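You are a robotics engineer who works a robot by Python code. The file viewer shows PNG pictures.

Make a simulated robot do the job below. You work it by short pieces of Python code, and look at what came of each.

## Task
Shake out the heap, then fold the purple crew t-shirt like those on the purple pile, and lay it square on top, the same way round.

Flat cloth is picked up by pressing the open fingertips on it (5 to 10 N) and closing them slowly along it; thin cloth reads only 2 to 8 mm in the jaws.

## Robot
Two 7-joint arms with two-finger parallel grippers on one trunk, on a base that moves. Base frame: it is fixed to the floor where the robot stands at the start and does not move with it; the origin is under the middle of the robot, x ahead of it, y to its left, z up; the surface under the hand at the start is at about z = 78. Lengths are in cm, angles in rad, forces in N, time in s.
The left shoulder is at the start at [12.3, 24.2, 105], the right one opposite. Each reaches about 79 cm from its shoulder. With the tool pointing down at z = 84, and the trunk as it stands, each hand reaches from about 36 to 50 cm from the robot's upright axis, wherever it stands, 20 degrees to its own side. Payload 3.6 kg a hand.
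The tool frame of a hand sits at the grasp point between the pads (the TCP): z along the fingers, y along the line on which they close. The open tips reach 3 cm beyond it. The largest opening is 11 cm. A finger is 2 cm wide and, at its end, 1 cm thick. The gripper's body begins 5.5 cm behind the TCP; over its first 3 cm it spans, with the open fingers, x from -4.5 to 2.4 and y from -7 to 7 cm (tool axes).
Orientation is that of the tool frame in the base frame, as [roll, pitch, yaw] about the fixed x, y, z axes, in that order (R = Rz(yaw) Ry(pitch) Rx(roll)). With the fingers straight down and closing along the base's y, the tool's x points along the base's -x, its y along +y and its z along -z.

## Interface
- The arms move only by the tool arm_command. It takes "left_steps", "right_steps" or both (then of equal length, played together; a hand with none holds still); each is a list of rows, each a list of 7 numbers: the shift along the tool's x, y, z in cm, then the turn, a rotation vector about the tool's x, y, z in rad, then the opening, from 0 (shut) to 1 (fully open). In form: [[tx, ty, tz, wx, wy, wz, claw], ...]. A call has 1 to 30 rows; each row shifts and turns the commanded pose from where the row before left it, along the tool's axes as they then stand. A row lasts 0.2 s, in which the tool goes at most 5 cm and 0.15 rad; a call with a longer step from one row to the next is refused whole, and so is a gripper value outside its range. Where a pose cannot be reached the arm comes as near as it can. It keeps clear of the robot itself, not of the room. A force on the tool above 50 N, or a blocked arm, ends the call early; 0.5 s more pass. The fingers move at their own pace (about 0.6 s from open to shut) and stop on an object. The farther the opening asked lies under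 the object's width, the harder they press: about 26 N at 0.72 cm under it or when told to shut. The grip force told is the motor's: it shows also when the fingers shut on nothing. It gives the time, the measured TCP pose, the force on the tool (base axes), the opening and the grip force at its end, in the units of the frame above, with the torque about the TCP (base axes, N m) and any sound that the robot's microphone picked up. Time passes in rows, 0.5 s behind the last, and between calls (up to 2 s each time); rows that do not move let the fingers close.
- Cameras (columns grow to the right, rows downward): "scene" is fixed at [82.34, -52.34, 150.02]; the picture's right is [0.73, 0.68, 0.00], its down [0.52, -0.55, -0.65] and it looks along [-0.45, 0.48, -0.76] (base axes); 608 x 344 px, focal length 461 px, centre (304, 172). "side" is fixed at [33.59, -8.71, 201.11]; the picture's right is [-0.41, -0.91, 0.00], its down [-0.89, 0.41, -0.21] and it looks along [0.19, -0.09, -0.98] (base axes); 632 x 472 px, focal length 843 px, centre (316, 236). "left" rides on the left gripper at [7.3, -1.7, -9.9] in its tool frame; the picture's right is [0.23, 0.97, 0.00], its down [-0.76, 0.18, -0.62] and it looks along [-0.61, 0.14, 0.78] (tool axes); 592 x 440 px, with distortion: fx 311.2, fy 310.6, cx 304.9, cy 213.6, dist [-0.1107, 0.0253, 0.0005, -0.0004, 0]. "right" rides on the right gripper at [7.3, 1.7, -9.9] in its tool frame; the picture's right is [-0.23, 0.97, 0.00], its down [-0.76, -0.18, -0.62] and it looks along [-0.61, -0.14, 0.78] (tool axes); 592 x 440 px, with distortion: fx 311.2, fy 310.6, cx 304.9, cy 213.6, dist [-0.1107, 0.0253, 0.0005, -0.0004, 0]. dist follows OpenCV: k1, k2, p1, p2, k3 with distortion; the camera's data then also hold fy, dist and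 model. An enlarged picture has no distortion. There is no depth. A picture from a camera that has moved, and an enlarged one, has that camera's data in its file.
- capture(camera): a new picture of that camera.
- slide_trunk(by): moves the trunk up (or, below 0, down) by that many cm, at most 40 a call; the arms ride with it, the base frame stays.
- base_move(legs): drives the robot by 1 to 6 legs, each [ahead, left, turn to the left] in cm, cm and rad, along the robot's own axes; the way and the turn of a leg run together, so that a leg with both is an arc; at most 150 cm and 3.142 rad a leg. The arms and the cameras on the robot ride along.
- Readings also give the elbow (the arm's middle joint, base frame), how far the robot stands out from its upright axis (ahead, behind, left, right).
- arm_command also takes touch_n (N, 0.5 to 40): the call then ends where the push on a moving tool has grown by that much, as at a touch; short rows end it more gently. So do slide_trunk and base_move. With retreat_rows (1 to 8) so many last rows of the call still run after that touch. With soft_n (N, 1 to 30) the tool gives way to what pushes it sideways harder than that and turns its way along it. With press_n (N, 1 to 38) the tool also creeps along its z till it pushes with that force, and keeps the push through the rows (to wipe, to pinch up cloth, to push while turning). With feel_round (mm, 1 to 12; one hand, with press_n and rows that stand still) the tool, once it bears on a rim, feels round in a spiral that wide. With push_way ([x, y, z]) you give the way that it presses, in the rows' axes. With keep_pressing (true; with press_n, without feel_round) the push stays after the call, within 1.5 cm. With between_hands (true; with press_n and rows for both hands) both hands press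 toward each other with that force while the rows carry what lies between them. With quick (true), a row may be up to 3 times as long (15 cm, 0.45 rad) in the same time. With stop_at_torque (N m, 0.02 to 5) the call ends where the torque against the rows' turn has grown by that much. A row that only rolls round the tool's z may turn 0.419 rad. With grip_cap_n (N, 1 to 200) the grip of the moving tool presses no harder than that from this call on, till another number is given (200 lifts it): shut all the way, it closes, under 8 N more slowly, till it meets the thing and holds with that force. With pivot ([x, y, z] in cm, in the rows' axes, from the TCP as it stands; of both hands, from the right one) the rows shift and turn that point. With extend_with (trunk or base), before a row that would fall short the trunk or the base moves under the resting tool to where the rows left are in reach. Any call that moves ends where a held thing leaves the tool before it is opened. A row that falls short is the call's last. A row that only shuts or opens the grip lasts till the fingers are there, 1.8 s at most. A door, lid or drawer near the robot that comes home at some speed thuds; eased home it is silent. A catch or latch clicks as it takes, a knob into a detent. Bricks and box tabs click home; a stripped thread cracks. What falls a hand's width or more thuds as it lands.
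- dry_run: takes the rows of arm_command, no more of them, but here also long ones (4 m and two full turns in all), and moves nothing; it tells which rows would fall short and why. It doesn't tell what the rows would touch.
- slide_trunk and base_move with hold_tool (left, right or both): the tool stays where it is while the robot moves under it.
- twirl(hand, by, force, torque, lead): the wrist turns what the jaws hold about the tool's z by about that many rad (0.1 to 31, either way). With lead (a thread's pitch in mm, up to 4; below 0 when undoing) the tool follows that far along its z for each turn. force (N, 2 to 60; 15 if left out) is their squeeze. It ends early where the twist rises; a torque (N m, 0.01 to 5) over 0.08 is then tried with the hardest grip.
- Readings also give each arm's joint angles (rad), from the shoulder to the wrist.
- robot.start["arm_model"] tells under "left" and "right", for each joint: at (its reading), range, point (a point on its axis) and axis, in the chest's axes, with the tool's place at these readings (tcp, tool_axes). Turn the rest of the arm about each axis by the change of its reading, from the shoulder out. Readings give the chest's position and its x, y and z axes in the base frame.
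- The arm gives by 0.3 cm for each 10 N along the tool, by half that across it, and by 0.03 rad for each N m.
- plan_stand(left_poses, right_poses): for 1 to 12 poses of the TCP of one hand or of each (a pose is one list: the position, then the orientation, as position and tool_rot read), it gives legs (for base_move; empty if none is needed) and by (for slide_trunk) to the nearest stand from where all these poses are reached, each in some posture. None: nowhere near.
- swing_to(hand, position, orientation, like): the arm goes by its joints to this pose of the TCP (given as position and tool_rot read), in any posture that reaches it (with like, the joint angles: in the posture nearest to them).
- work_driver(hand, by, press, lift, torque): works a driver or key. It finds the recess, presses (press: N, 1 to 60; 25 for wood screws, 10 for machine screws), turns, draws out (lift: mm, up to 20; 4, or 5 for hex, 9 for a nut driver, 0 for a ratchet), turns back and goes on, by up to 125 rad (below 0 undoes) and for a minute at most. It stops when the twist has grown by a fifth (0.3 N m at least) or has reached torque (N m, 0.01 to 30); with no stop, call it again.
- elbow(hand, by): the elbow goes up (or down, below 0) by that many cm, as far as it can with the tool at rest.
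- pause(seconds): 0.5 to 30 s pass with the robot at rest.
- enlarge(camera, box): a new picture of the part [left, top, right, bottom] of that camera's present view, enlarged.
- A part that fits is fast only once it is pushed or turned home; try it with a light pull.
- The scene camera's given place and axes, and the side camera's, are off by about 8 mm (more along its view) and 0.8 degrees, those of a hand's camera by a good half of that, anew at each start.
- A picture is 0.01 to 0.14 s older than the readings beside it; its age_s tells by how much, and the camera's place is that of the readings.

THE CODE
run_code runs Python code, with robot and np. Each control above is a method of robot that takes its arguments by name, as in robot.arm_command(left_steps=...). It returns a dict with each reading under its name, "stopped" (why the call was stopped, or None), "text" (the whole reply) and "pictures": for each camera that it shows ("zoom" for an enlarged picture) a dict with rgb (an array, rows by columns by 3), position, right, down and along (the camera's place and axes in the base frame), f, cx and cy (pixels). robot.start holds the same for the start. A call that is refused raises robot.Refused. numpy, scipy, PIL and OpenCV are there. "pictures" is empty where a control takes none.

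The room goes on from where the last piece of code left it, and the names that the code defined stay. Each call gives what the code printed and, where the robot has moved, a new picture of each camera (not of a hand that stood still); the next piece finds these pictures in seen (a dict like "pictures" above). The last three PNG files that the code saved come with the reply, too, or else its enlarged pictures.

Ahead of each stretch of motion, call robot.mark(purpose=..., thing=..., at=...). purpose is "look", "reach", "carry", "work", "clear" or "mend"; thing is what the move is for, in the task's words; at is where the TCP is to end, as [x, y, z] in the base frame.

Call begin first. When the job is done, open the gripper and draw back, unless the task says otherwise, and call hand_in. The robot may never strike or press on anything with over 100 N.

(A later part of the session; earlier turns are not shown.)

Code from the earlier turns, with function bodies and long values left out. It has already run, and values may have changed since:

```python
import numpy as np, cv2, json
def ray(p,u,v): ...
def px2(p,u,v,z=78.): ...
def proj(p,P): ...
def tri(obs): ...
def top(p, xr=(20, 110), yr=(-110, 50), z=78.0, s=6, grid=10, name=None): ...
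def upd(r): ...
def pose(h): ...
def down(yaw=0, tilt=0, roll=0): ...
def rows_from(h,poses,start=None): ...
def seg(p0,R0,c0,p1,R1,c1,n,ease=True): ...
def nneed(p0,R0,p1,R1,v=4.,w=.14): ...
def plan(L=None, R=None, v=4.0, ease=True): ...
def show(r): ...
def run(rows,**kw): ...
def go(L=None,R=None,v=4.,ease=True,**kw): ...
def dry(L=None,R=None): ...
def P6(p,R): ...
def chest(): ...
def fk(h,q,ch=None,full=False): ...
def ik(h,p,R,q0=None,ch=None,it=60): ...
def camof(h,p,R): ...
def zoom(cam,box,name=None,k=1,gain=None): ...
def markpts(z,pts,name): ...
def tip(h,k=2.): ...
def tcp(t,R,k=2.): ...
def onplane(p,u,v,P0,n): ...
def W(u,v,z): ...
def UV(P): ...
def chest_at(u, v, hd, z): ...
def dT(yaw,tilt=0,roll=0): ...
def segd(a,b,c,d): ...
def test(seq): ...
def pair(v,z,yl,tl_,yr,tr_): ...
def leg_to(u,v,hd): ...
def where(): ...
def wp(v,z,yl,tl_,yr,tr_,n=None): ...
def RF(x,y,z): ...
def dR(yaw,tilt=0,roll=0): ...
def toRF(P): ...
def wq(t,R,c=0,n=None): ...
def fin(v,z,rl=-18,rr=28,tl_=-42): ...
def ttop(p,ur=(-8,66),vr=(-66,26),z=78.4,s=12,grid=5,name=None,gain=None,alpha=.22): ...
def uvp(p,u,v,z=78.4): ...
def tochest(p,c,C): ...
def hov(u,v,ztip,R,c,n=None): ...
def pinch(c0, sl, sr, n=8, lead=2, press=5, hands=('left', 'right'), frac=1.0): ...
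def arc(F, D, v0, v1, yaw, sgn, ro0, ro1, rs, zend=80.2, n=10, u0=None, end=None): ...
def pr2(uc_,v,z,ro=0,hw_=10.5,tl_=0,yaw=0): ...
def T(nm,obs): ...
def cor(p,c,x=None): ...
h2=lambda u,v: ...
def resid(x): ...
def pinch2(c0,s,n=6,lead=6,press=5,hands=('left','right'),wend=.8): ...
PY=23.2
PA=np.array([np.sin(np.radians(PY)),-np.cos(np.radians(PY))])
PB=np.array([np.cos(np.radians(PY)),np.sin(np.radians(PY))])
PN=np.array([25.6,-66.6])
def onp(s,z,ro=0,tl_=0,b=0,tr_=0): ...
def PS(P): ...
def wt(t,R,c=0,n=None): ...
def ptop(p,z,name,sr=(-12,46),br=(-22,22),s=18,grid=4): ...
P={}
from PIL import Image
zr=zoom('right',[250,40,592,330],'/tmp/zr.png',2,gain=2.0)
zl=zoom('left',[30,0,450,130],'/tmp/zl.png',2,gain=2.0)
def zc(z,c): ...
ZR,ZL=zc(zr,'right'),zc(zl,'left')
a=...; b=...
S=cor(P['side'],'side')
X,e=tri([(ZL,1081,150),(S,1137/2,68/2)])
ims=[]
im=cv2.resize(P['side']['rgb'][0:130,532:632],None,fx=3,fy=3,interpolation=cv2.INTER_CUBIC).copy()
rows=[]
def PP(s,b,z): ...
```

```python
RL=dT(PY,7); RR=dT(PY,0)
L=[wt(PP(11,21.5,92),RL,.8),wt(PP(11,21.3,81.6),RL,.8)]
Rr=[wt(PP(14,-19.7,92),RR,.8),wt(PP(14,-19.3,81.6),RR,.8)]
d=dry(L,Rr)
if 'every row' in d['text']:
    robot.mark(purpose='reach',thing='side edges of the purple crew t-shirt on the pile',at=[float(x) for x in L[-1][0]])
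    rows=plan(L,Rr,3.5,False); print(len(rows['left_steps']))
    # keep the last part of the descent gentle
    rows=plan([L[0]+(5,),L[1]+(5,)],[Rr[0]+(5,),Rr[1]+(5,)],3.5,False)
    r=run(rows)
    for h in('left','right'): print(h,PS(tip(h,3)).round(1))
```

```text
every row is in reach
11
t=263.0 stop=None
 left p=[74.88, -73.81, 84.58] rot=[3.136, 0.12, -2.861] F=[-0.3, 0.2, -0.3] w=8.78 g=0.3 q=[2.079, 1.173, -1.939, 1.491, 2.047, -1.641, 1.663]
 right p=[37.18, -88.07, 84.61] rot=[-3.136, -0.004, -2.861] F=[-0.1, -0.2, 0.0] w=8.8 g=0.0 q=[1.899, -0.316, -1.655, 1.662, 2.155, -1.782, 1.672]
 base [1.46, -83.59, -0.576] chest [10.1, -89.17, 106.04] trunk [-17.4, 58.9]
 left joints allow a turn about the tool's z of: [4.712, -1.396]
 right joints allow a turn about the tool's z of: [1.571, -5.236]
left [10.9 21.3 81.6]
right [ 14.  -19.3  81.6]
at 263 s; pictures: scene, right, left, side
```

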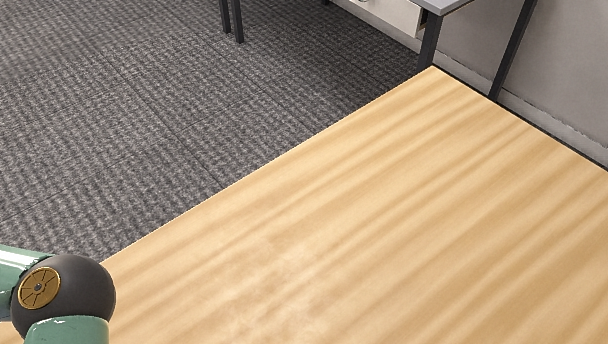

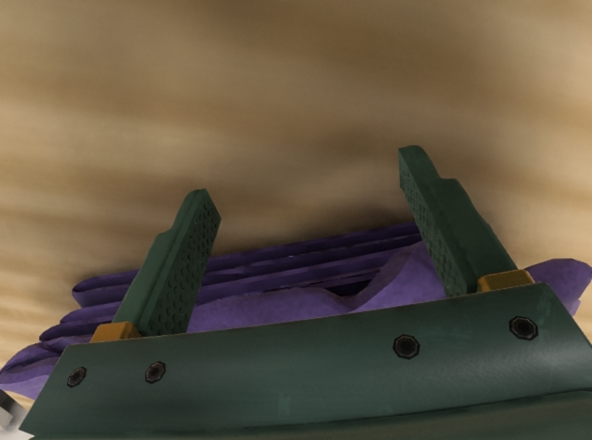

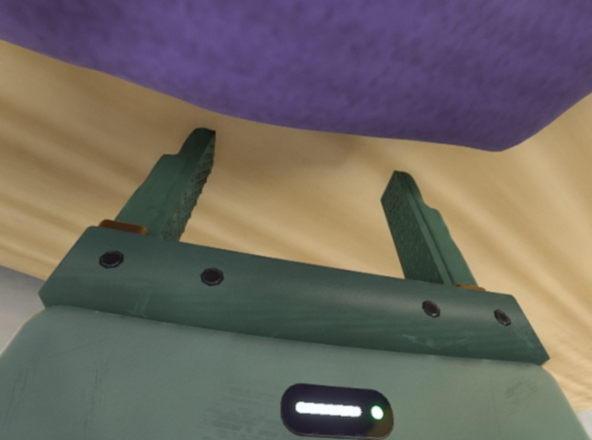

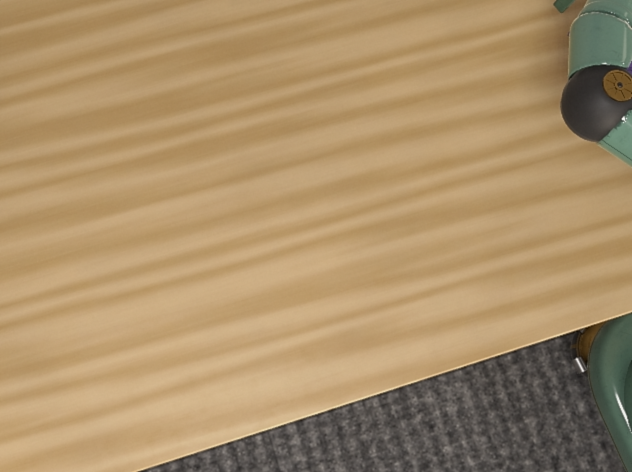

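```python
Q=dict(seen)
QR,QL=cor(Q['right'],'right'),cor(Q['left'],'left')
print('cams',PS(QR['position']).round(1),PS(QL['position']).round(1))
for n,a,b in [('hem bulge',(752,117),(418,243)),('near shoulder',(1015,103),(582,262)),('pile bottom corner',(148,368),(73,288))]:
    X,e=tri([(ZR,*a),(QR,*b)]); print(n,PS(X).round(1),np.round(e,2))
X,e=tri([(ZL,1081,150),(QL,501,151)]); print('far shoulder',PS(X).round(1),np.round(e,2))
X,e=tri([(S,1137/2,68/2),(QL,501,151)]); print('far shoulder',PS(X).round(1),np.round(e,2))
for px in [(240,253),(330,235),(405,222)]:
    print('pile near bottom edge',[PS(px2(QR,*px,z)).round(1) for z in(78.3,79)])
for px in [(0,41),(110,74),(240,120),(380,138),(501,151)]:
    print('far edge',[PS(px2(QL,*px,z)).round(1) for z in(83,84,85,86)])
z=zoom('right',[30,170,592,400],'/tmp/zr2.png',2,gain=2.5)
```

```text
cams [ 12.1 -26.8  93.7] [12.5 12.4 93.6]
hem bulge [  8.8 -15.1  82.9] [0.41 0.41]
near shoulder [ -0.  -11.8  83.3] [0.31 0.31]
pile bottom corner [ 34.6 -12.8  78.9] [0.12 0.12]
far shoulder [ 3.2 17.4 82.8] [0.03 0.03]
far shoulder [ 3.2 17.1 82.7] [0.39 0.39]
pile near bottom edge [array([ 20.2, -12.9,  78.3]), array([ 19.8, -13.5,  79. ])]
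pile near bottom edge [array([ 13.8, -12.9,  78.3]), array([ 13.7, -13.5,  79. ])]
pile near bottom edge [array([  8.8, -12.8,  78.3]), array([  8.9, -13.4,  79. ])]
far edge [array([22.4, 17.3, 83. ]), array([21.5, 16.8, 84. ]), array([20.5, 16.4, 85. ]), array([19.6, 15.9, 86. ])]
far edge [array([18.6, 17.8, 83. ]), array([18.1, 17.3, 84. ]), array([17.5, 16.7, 85. ]), array([16.9, 16.2, 86. ])]
far edge [array([13.9, 18.6, 83. ]), array([13.8, 18. , 84. ]), array([13.6, 17.4, 85. ]), array([13.5, 16.8, 86. ])]
far edge [array([ 8.5, 18.1, 83. ]), array([ 8.9, 17.5, 84. ]), array([ 9.3, 17. , 85. ]), array([ 9.6, 16.5, 86. ])]
far edge [array([ 3.4, 17.3, 83. ]), array([ 4.3, 16.9, 84. ]), array([ 5.1, 16.4, 85. ]), array([ 6. , 15.9, 86. ])]
at 263 s; pictures: zr2.png
```

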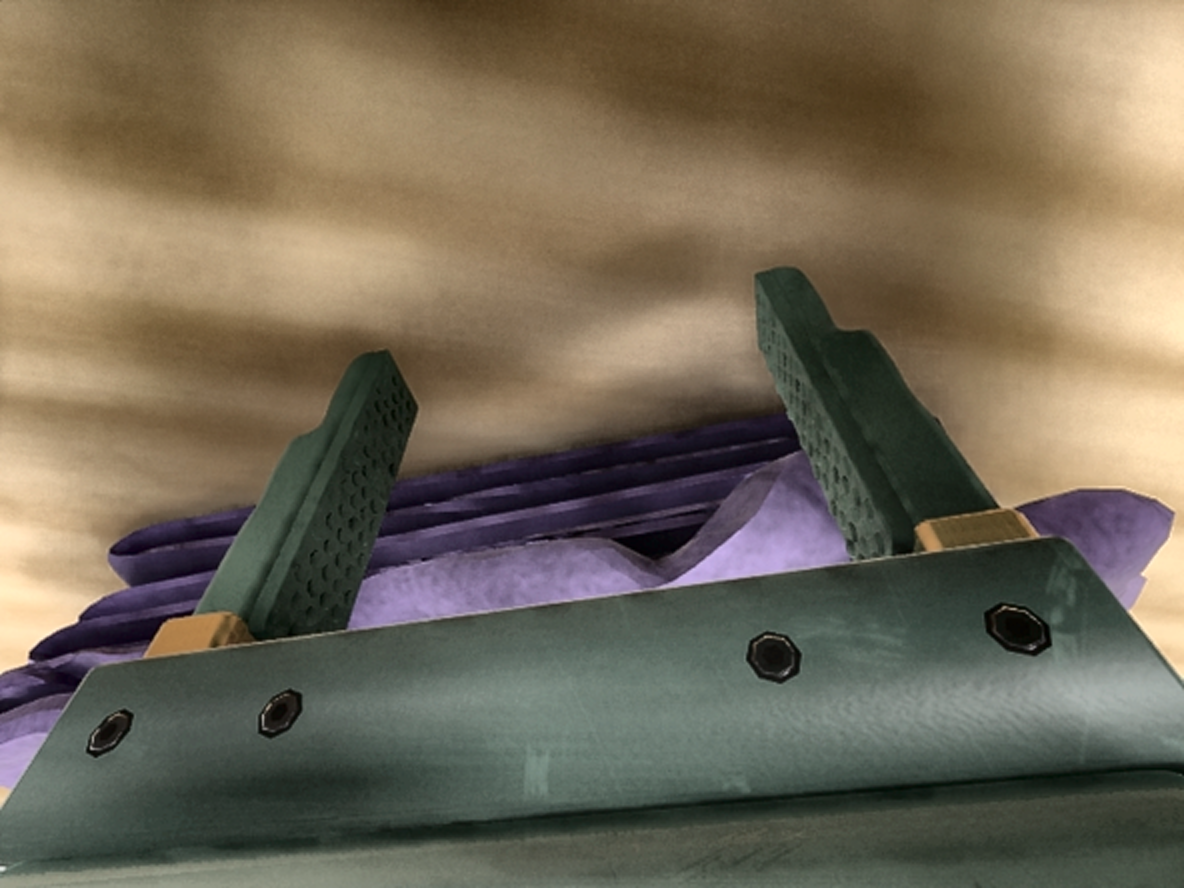

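```python
L=[wt(PP(11,15.4,82.1),RL,.8,10)]
Rr=[wt(PP(14,-14.5,82.1),RR,.8,10)]
robot.mark(purpose='work',thing='square the purple crew t-shirt on the pile',at=[float(x) for x in L[-1][0]])
r=go(L,Rr,touch_n=4)
for h in('left','right'): print(h,PS(tip(h,3)).round(1))
```

```text
t=266.1 stop=stopped in row 10 (left hand): the force on the tool changed by as much as was asked; the commanded pose now lies on the row's line, as far along as the tool got
 left p=[69.74, -75.46, 85.01] rot=[-3.138, 0.126, -2.859] F=[1.7, 0.8, 0.4] w=8.78 g=0.1 q=[2.117, 1.248, -1.943, 1.749, 2.014, -1.681, 1.869]
 right p=[41.38, -86.89, 85.1] rot=[-3.138, 0.0, -2.859] F=[-1.3, -0.4, -0.1] w=8.8 g=0.1 q=[1.883, -0.394, -1.634, 1.442, 2.173, -1.817, 1.545]
 base [1.45, -83.59, -0.576] chest [10.1, -89.17, 106.04] trunk [-17.4, 58.9]
 left joints allow a turn about the tool's z of: [4.887, -1.222]
 right joints allow a turn about the tool's z of: [1.571, -4.712]
 stopped in row 10 (left hand): the force on the tool changed by as much as was asked; the commanded pose now lies on the row's line, as far along as the tool got
left [11.  15.9 82. ]
right [ 14.1 -14.9  82.1]
at 266 s; pictures: scene, right, left, side
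```

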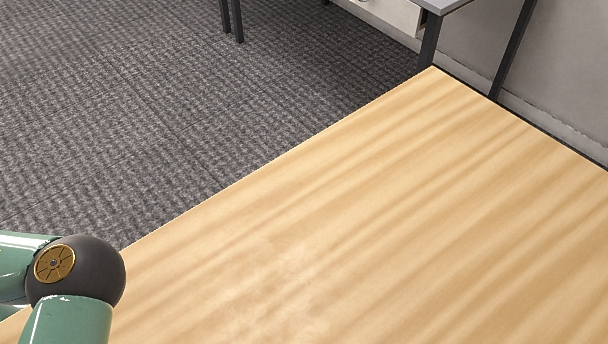

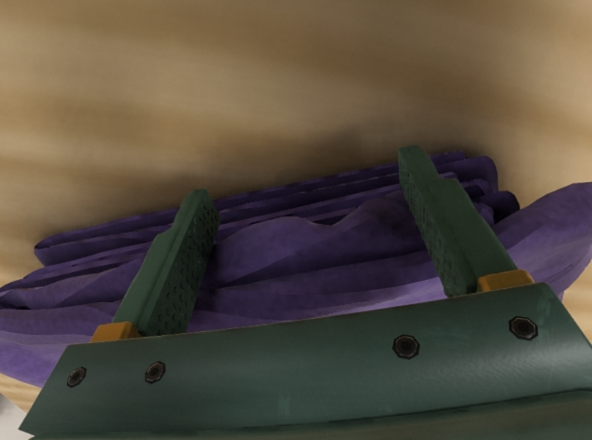

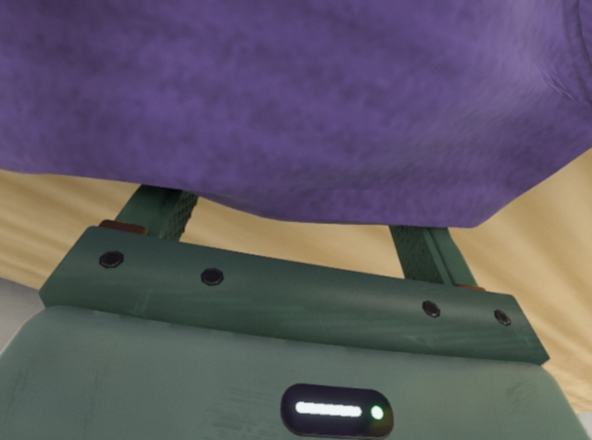

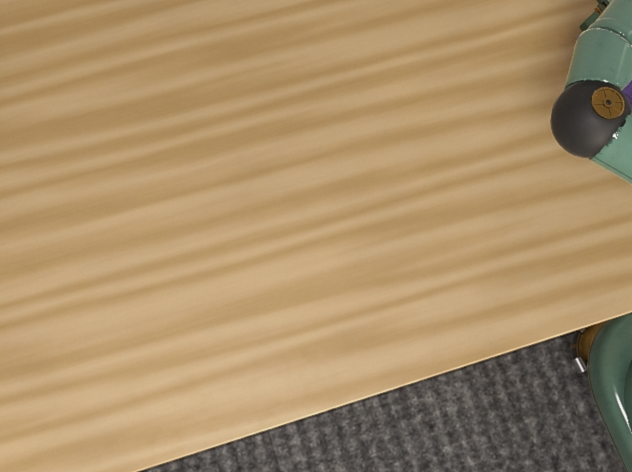

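```python
SQ=dict(seen)
L=[wt(PP(11,19.5,82.3),RL,.8,3),wt(PP(11,20.5,92),RL,.8,3),wt(PP(12,11,108),RL,.8,6)]
Rr=[wt(PP(14,-18,82.3),RR,.8,3),wt(PP(14.5,-19,92),RR,.8,3),wt(PP(21,-16,111),RR,.8,6)]
d=dry(L,Rr)
if 'every row' in d['text']:
    robot.mark(purpose='clear',thing='purple crew t-shirt on the pile',at=[float(x) for x in L[-1][0]])
    r=go(L,Rr,ease=False)
```

```text
right hand would fall short: row 3 (row 3: joint 5 at its end (1 is at the shoulder); short by 3.6 cm and 0.0 rad; another posture of the arm reaches the last pose; with extend_with the robot looks for a place from which the rows are in reach)
at 267 s; pictures: scene, side
```

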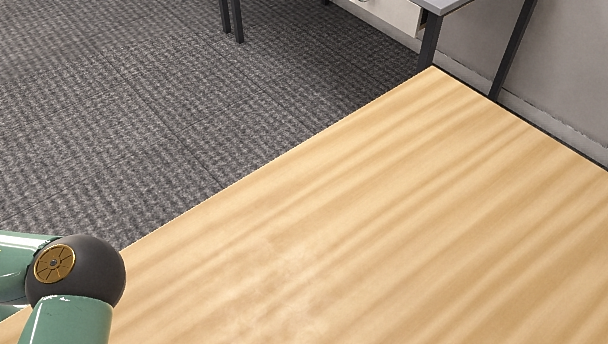

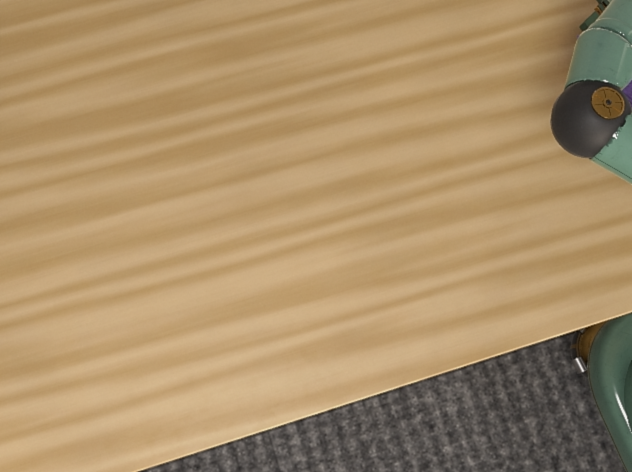

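```python
for (s_,b_,z_,zl_) in [(21,-17,106,105),(22,-19,105,105),(25,-21,105,104)]:
    L=[wt(PP(11,19.5,82.3),RL,.8,3),wt(PP(11,20.5,92),RL,.8,3),wt(PP(12,11.5,zl_),RL,.8,5)]
    Rr=[wt(PP(14,-18,82.3),RR,.8,3),wt(PP(14.5,-19,92),RR,.8,3),wt(PP(s_,b_,z_),RR,.8,5)]
    d=dry(L,Rr)
    if 'every row' in d['text']:
        robot.mark(purpose='clear',thing='purple crew t-shirt on the pile',at=[float(x) for x in L[-1][0]])
        r=go(L,Rr,ease=False); break
```

```text
every row is in reach
t=269.4 stop=None
 left p=[65.83, -77.67, 107.94] rot=[3.135, 0.117, -2.857] F=[-0.1, 0.3, -0.5] w=8.78 g=0.1 q=[2.669, 1.075, -1.965, 1.648, 2.728, -2.363, 2.267]
 right p=[41.42, -94.26, 108.93] rot=[3.133, 0.0, -2.859] F=[0.4, -0.1, -0.1] w=8.8 g=0.1 q=[2.389, -0.19, -1.386, 1.319, 2.836, -2.18, 1.513]
 base [1.46, -83.59, -0.576] chest [10.12, -89.15, 106.09] trunk [-17.4, 58.9]
 left joints allow a turn about the tool's z of: [5.585, -0.873]
 right joints allow a turn about the tool's z of: [1.571, -4.887]
at 269 s; pictures: scene, right, left, side
```

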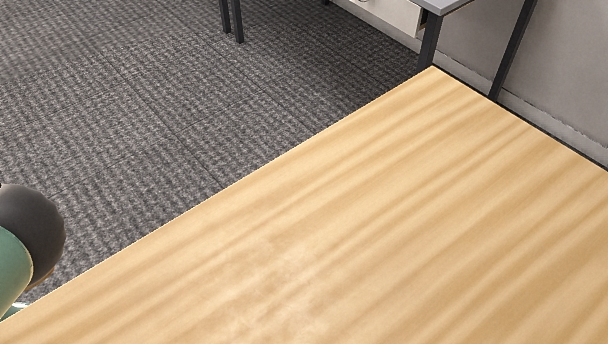

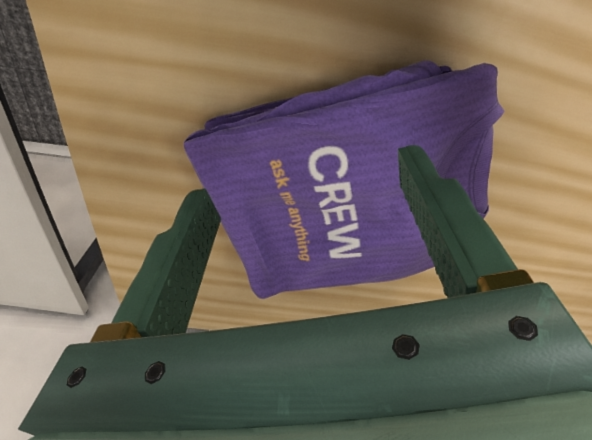

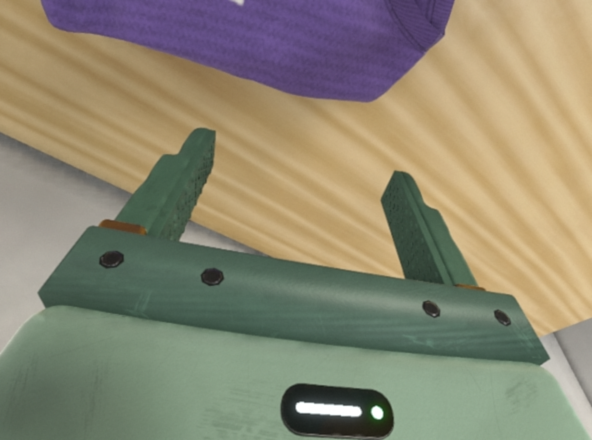

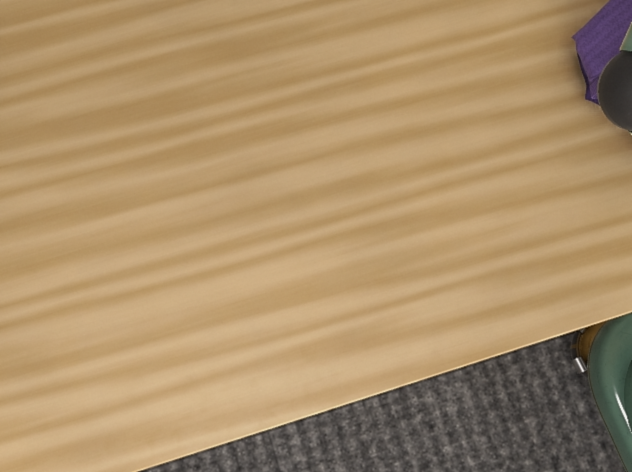

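```python
P2=dict(seen); P0=P; P=P2
zr2=zoom('right',[165,40,525,320],'/tmp/zr.png',2,gain=2.0)
zl2=zoom('left',[30,0,470,130],'/tmp/zl.png',2,gain=2.0)
a=ptop(cor(P['right'],'right'),85,None); b=ptop(cor(P['left'],'left'),85,None,br=(2,22)); c=ptop(cor(P['side'],'side'),84,None,br=(2,22))
Image.fromarray(np.vstack([a,b,c])).save('/tmp/rect.png')
R2,L2,S2=cor(P['right'],'right'),cor(P['left'],'left'),cor(P['side'],'side')
for n,o in [('far shoulder',[(L2,376,100),(S2,572.5,37)]),('far fold corner',[(L2,50,27),(R2,262,297)]),('W end',[(L2,243,6),(R2,361,258)]),('far neck tip',[(L2,445,35),(S2,587,99)])]:
    X,e=tri(o); print(n,PS(X).round(1),np.round(e,2))
```

```text
far shoulder [ 3. 16. 83.] [0.14 0.14]
far fold corner [35.6 14.1 87. ] [0.22 0.22]
W end [18.5  9.3 86.9] [0.21 0.21]
far neck tip [-1.7  7.7 81.7] [0.2 0.2]
at 269 s; pictures: zr.png, zl.png, rect.png
```

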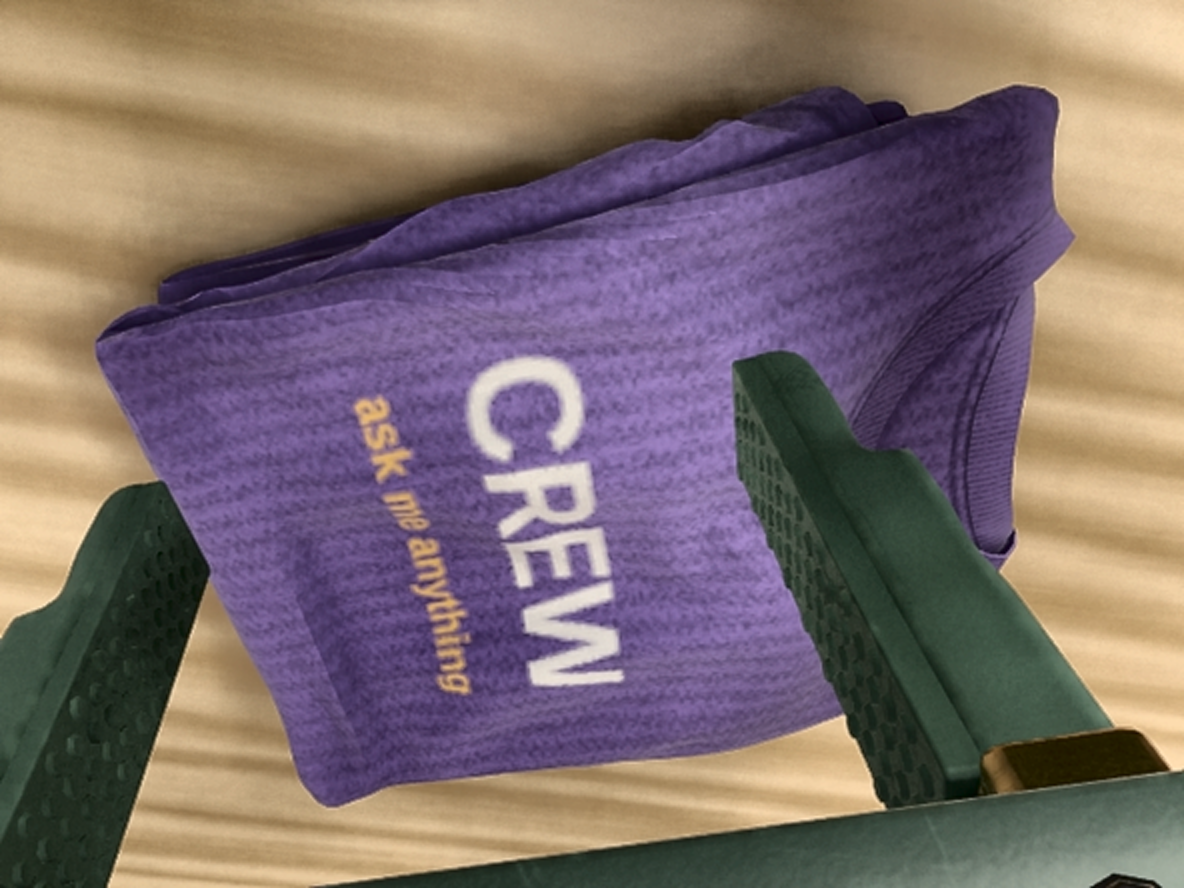

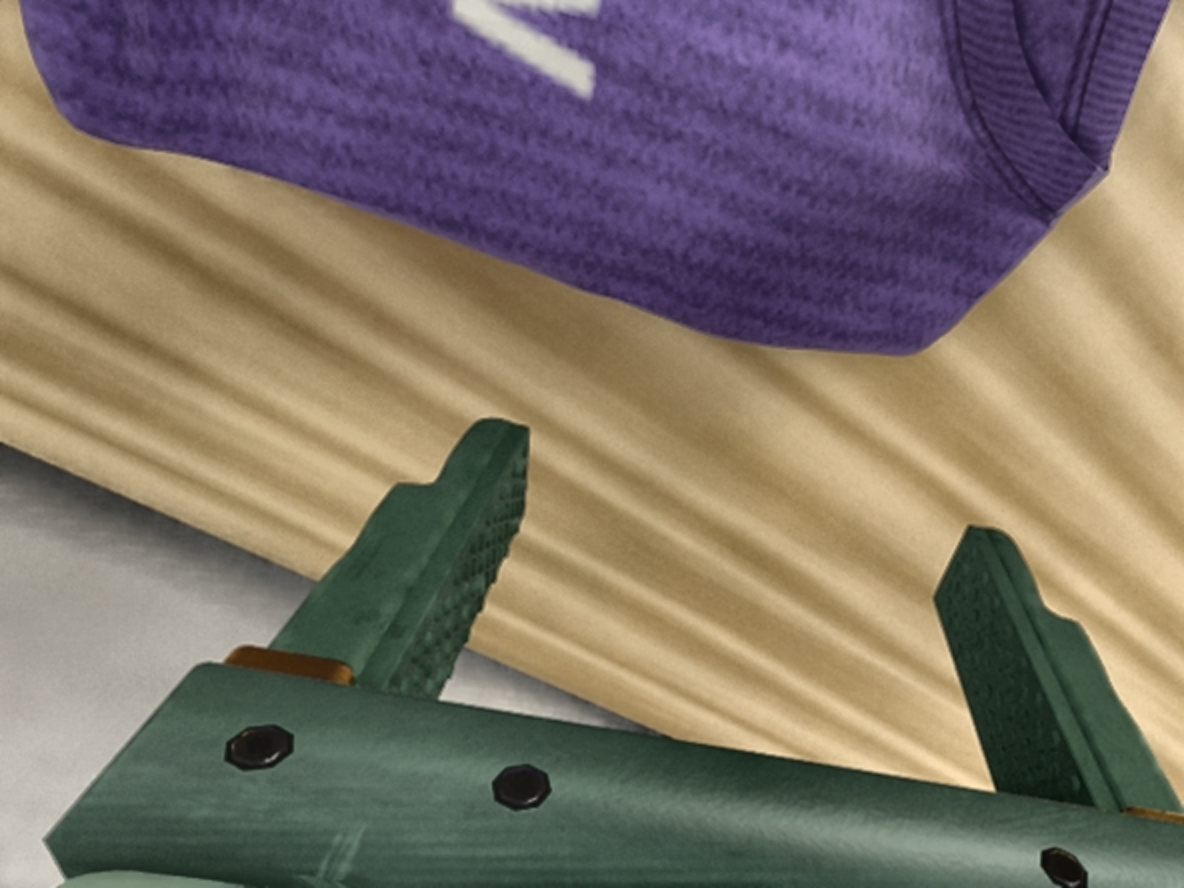

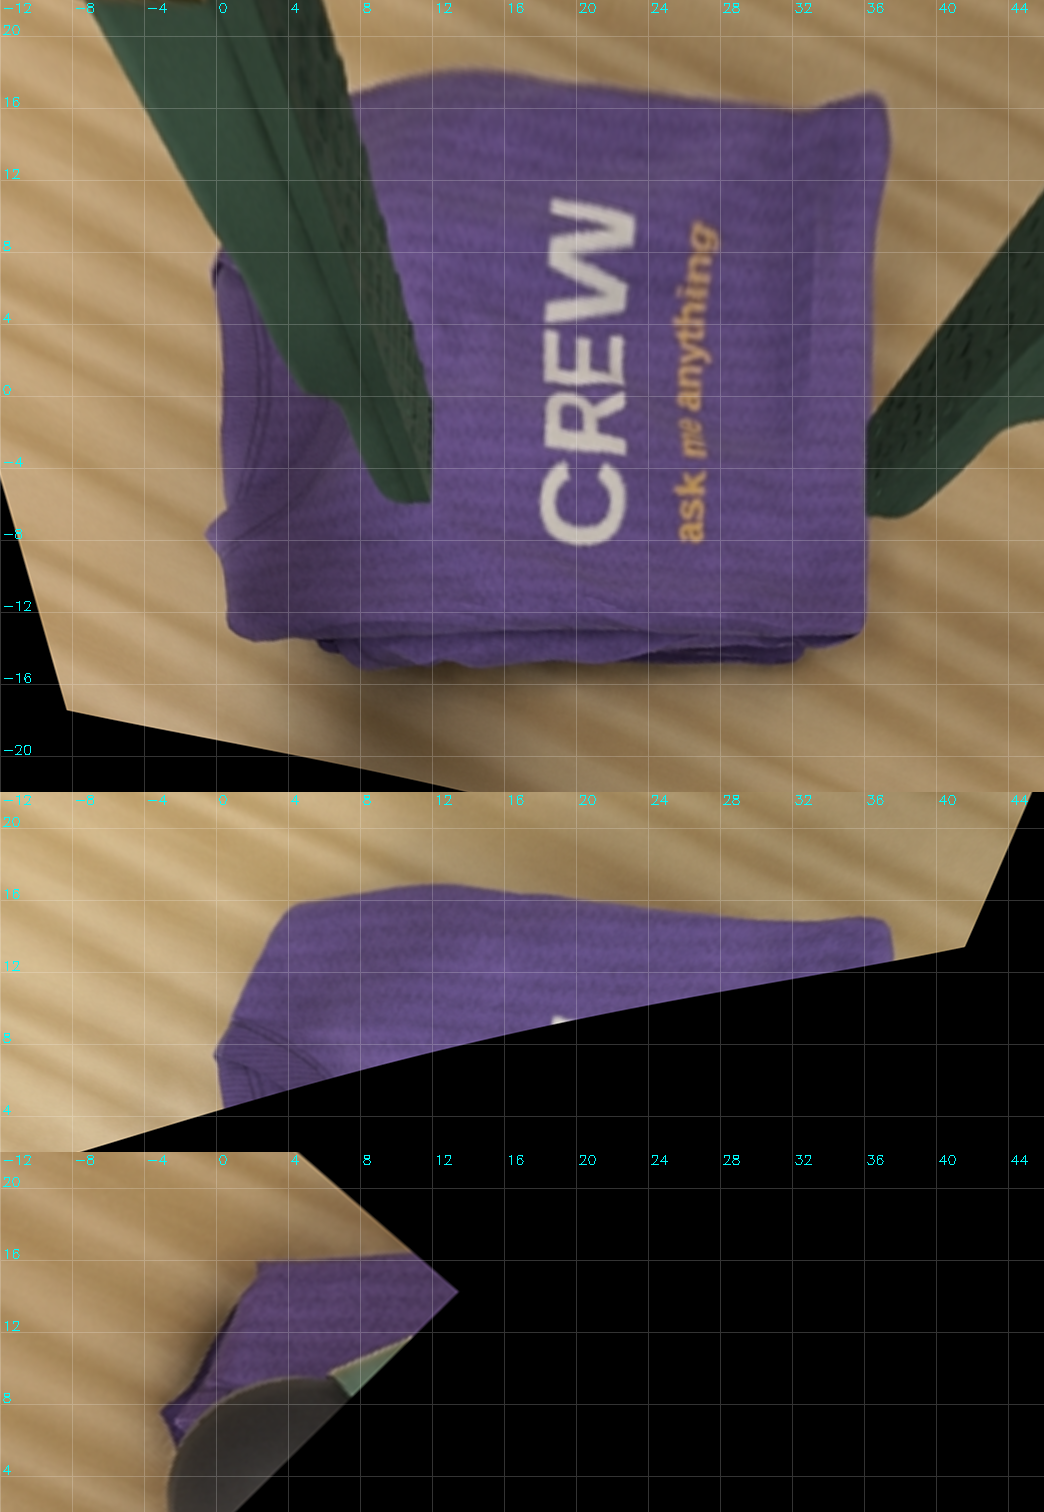

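```python
ZR2=zc(zr2,'right')
print('pile bottom corner now',PS(px2(ZR2,162,283,78.9)).round(1),'before',PS(px2(ZR,148,368,78.9)).round(1))
for px in [(835,88),(650,142),(440,205)]: print('near lower edge',PS(px2(ZR2,*px,83.5)).round(1))
zs=zoom('side',[545,10,632,120],'/tmp/zs.png',1,gain=2.0)
```

```text
pile bottom corner now [ 34.7 -12.7  78.9] before [ 34.6 -12.7  78.9]
near lower edge [  7.4 -14.6  83.5]
near lower edge [ 13.9 -14.5  83.5]
near lower edge [ 21.7 -14.2  83.5]
at 269 s; pictures: zs.png
```

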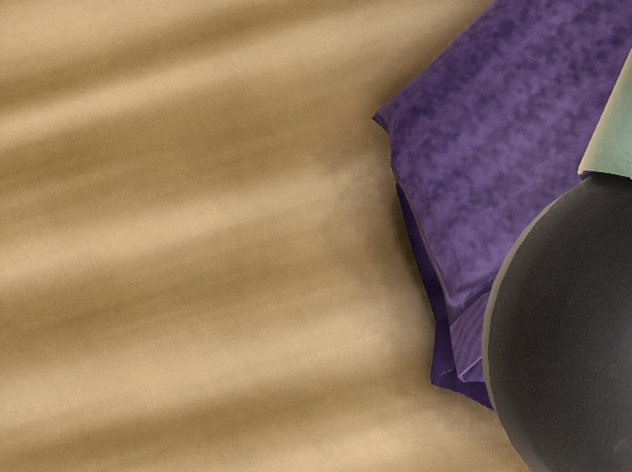

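Request:
hand_in()

```text
Handed in.
```

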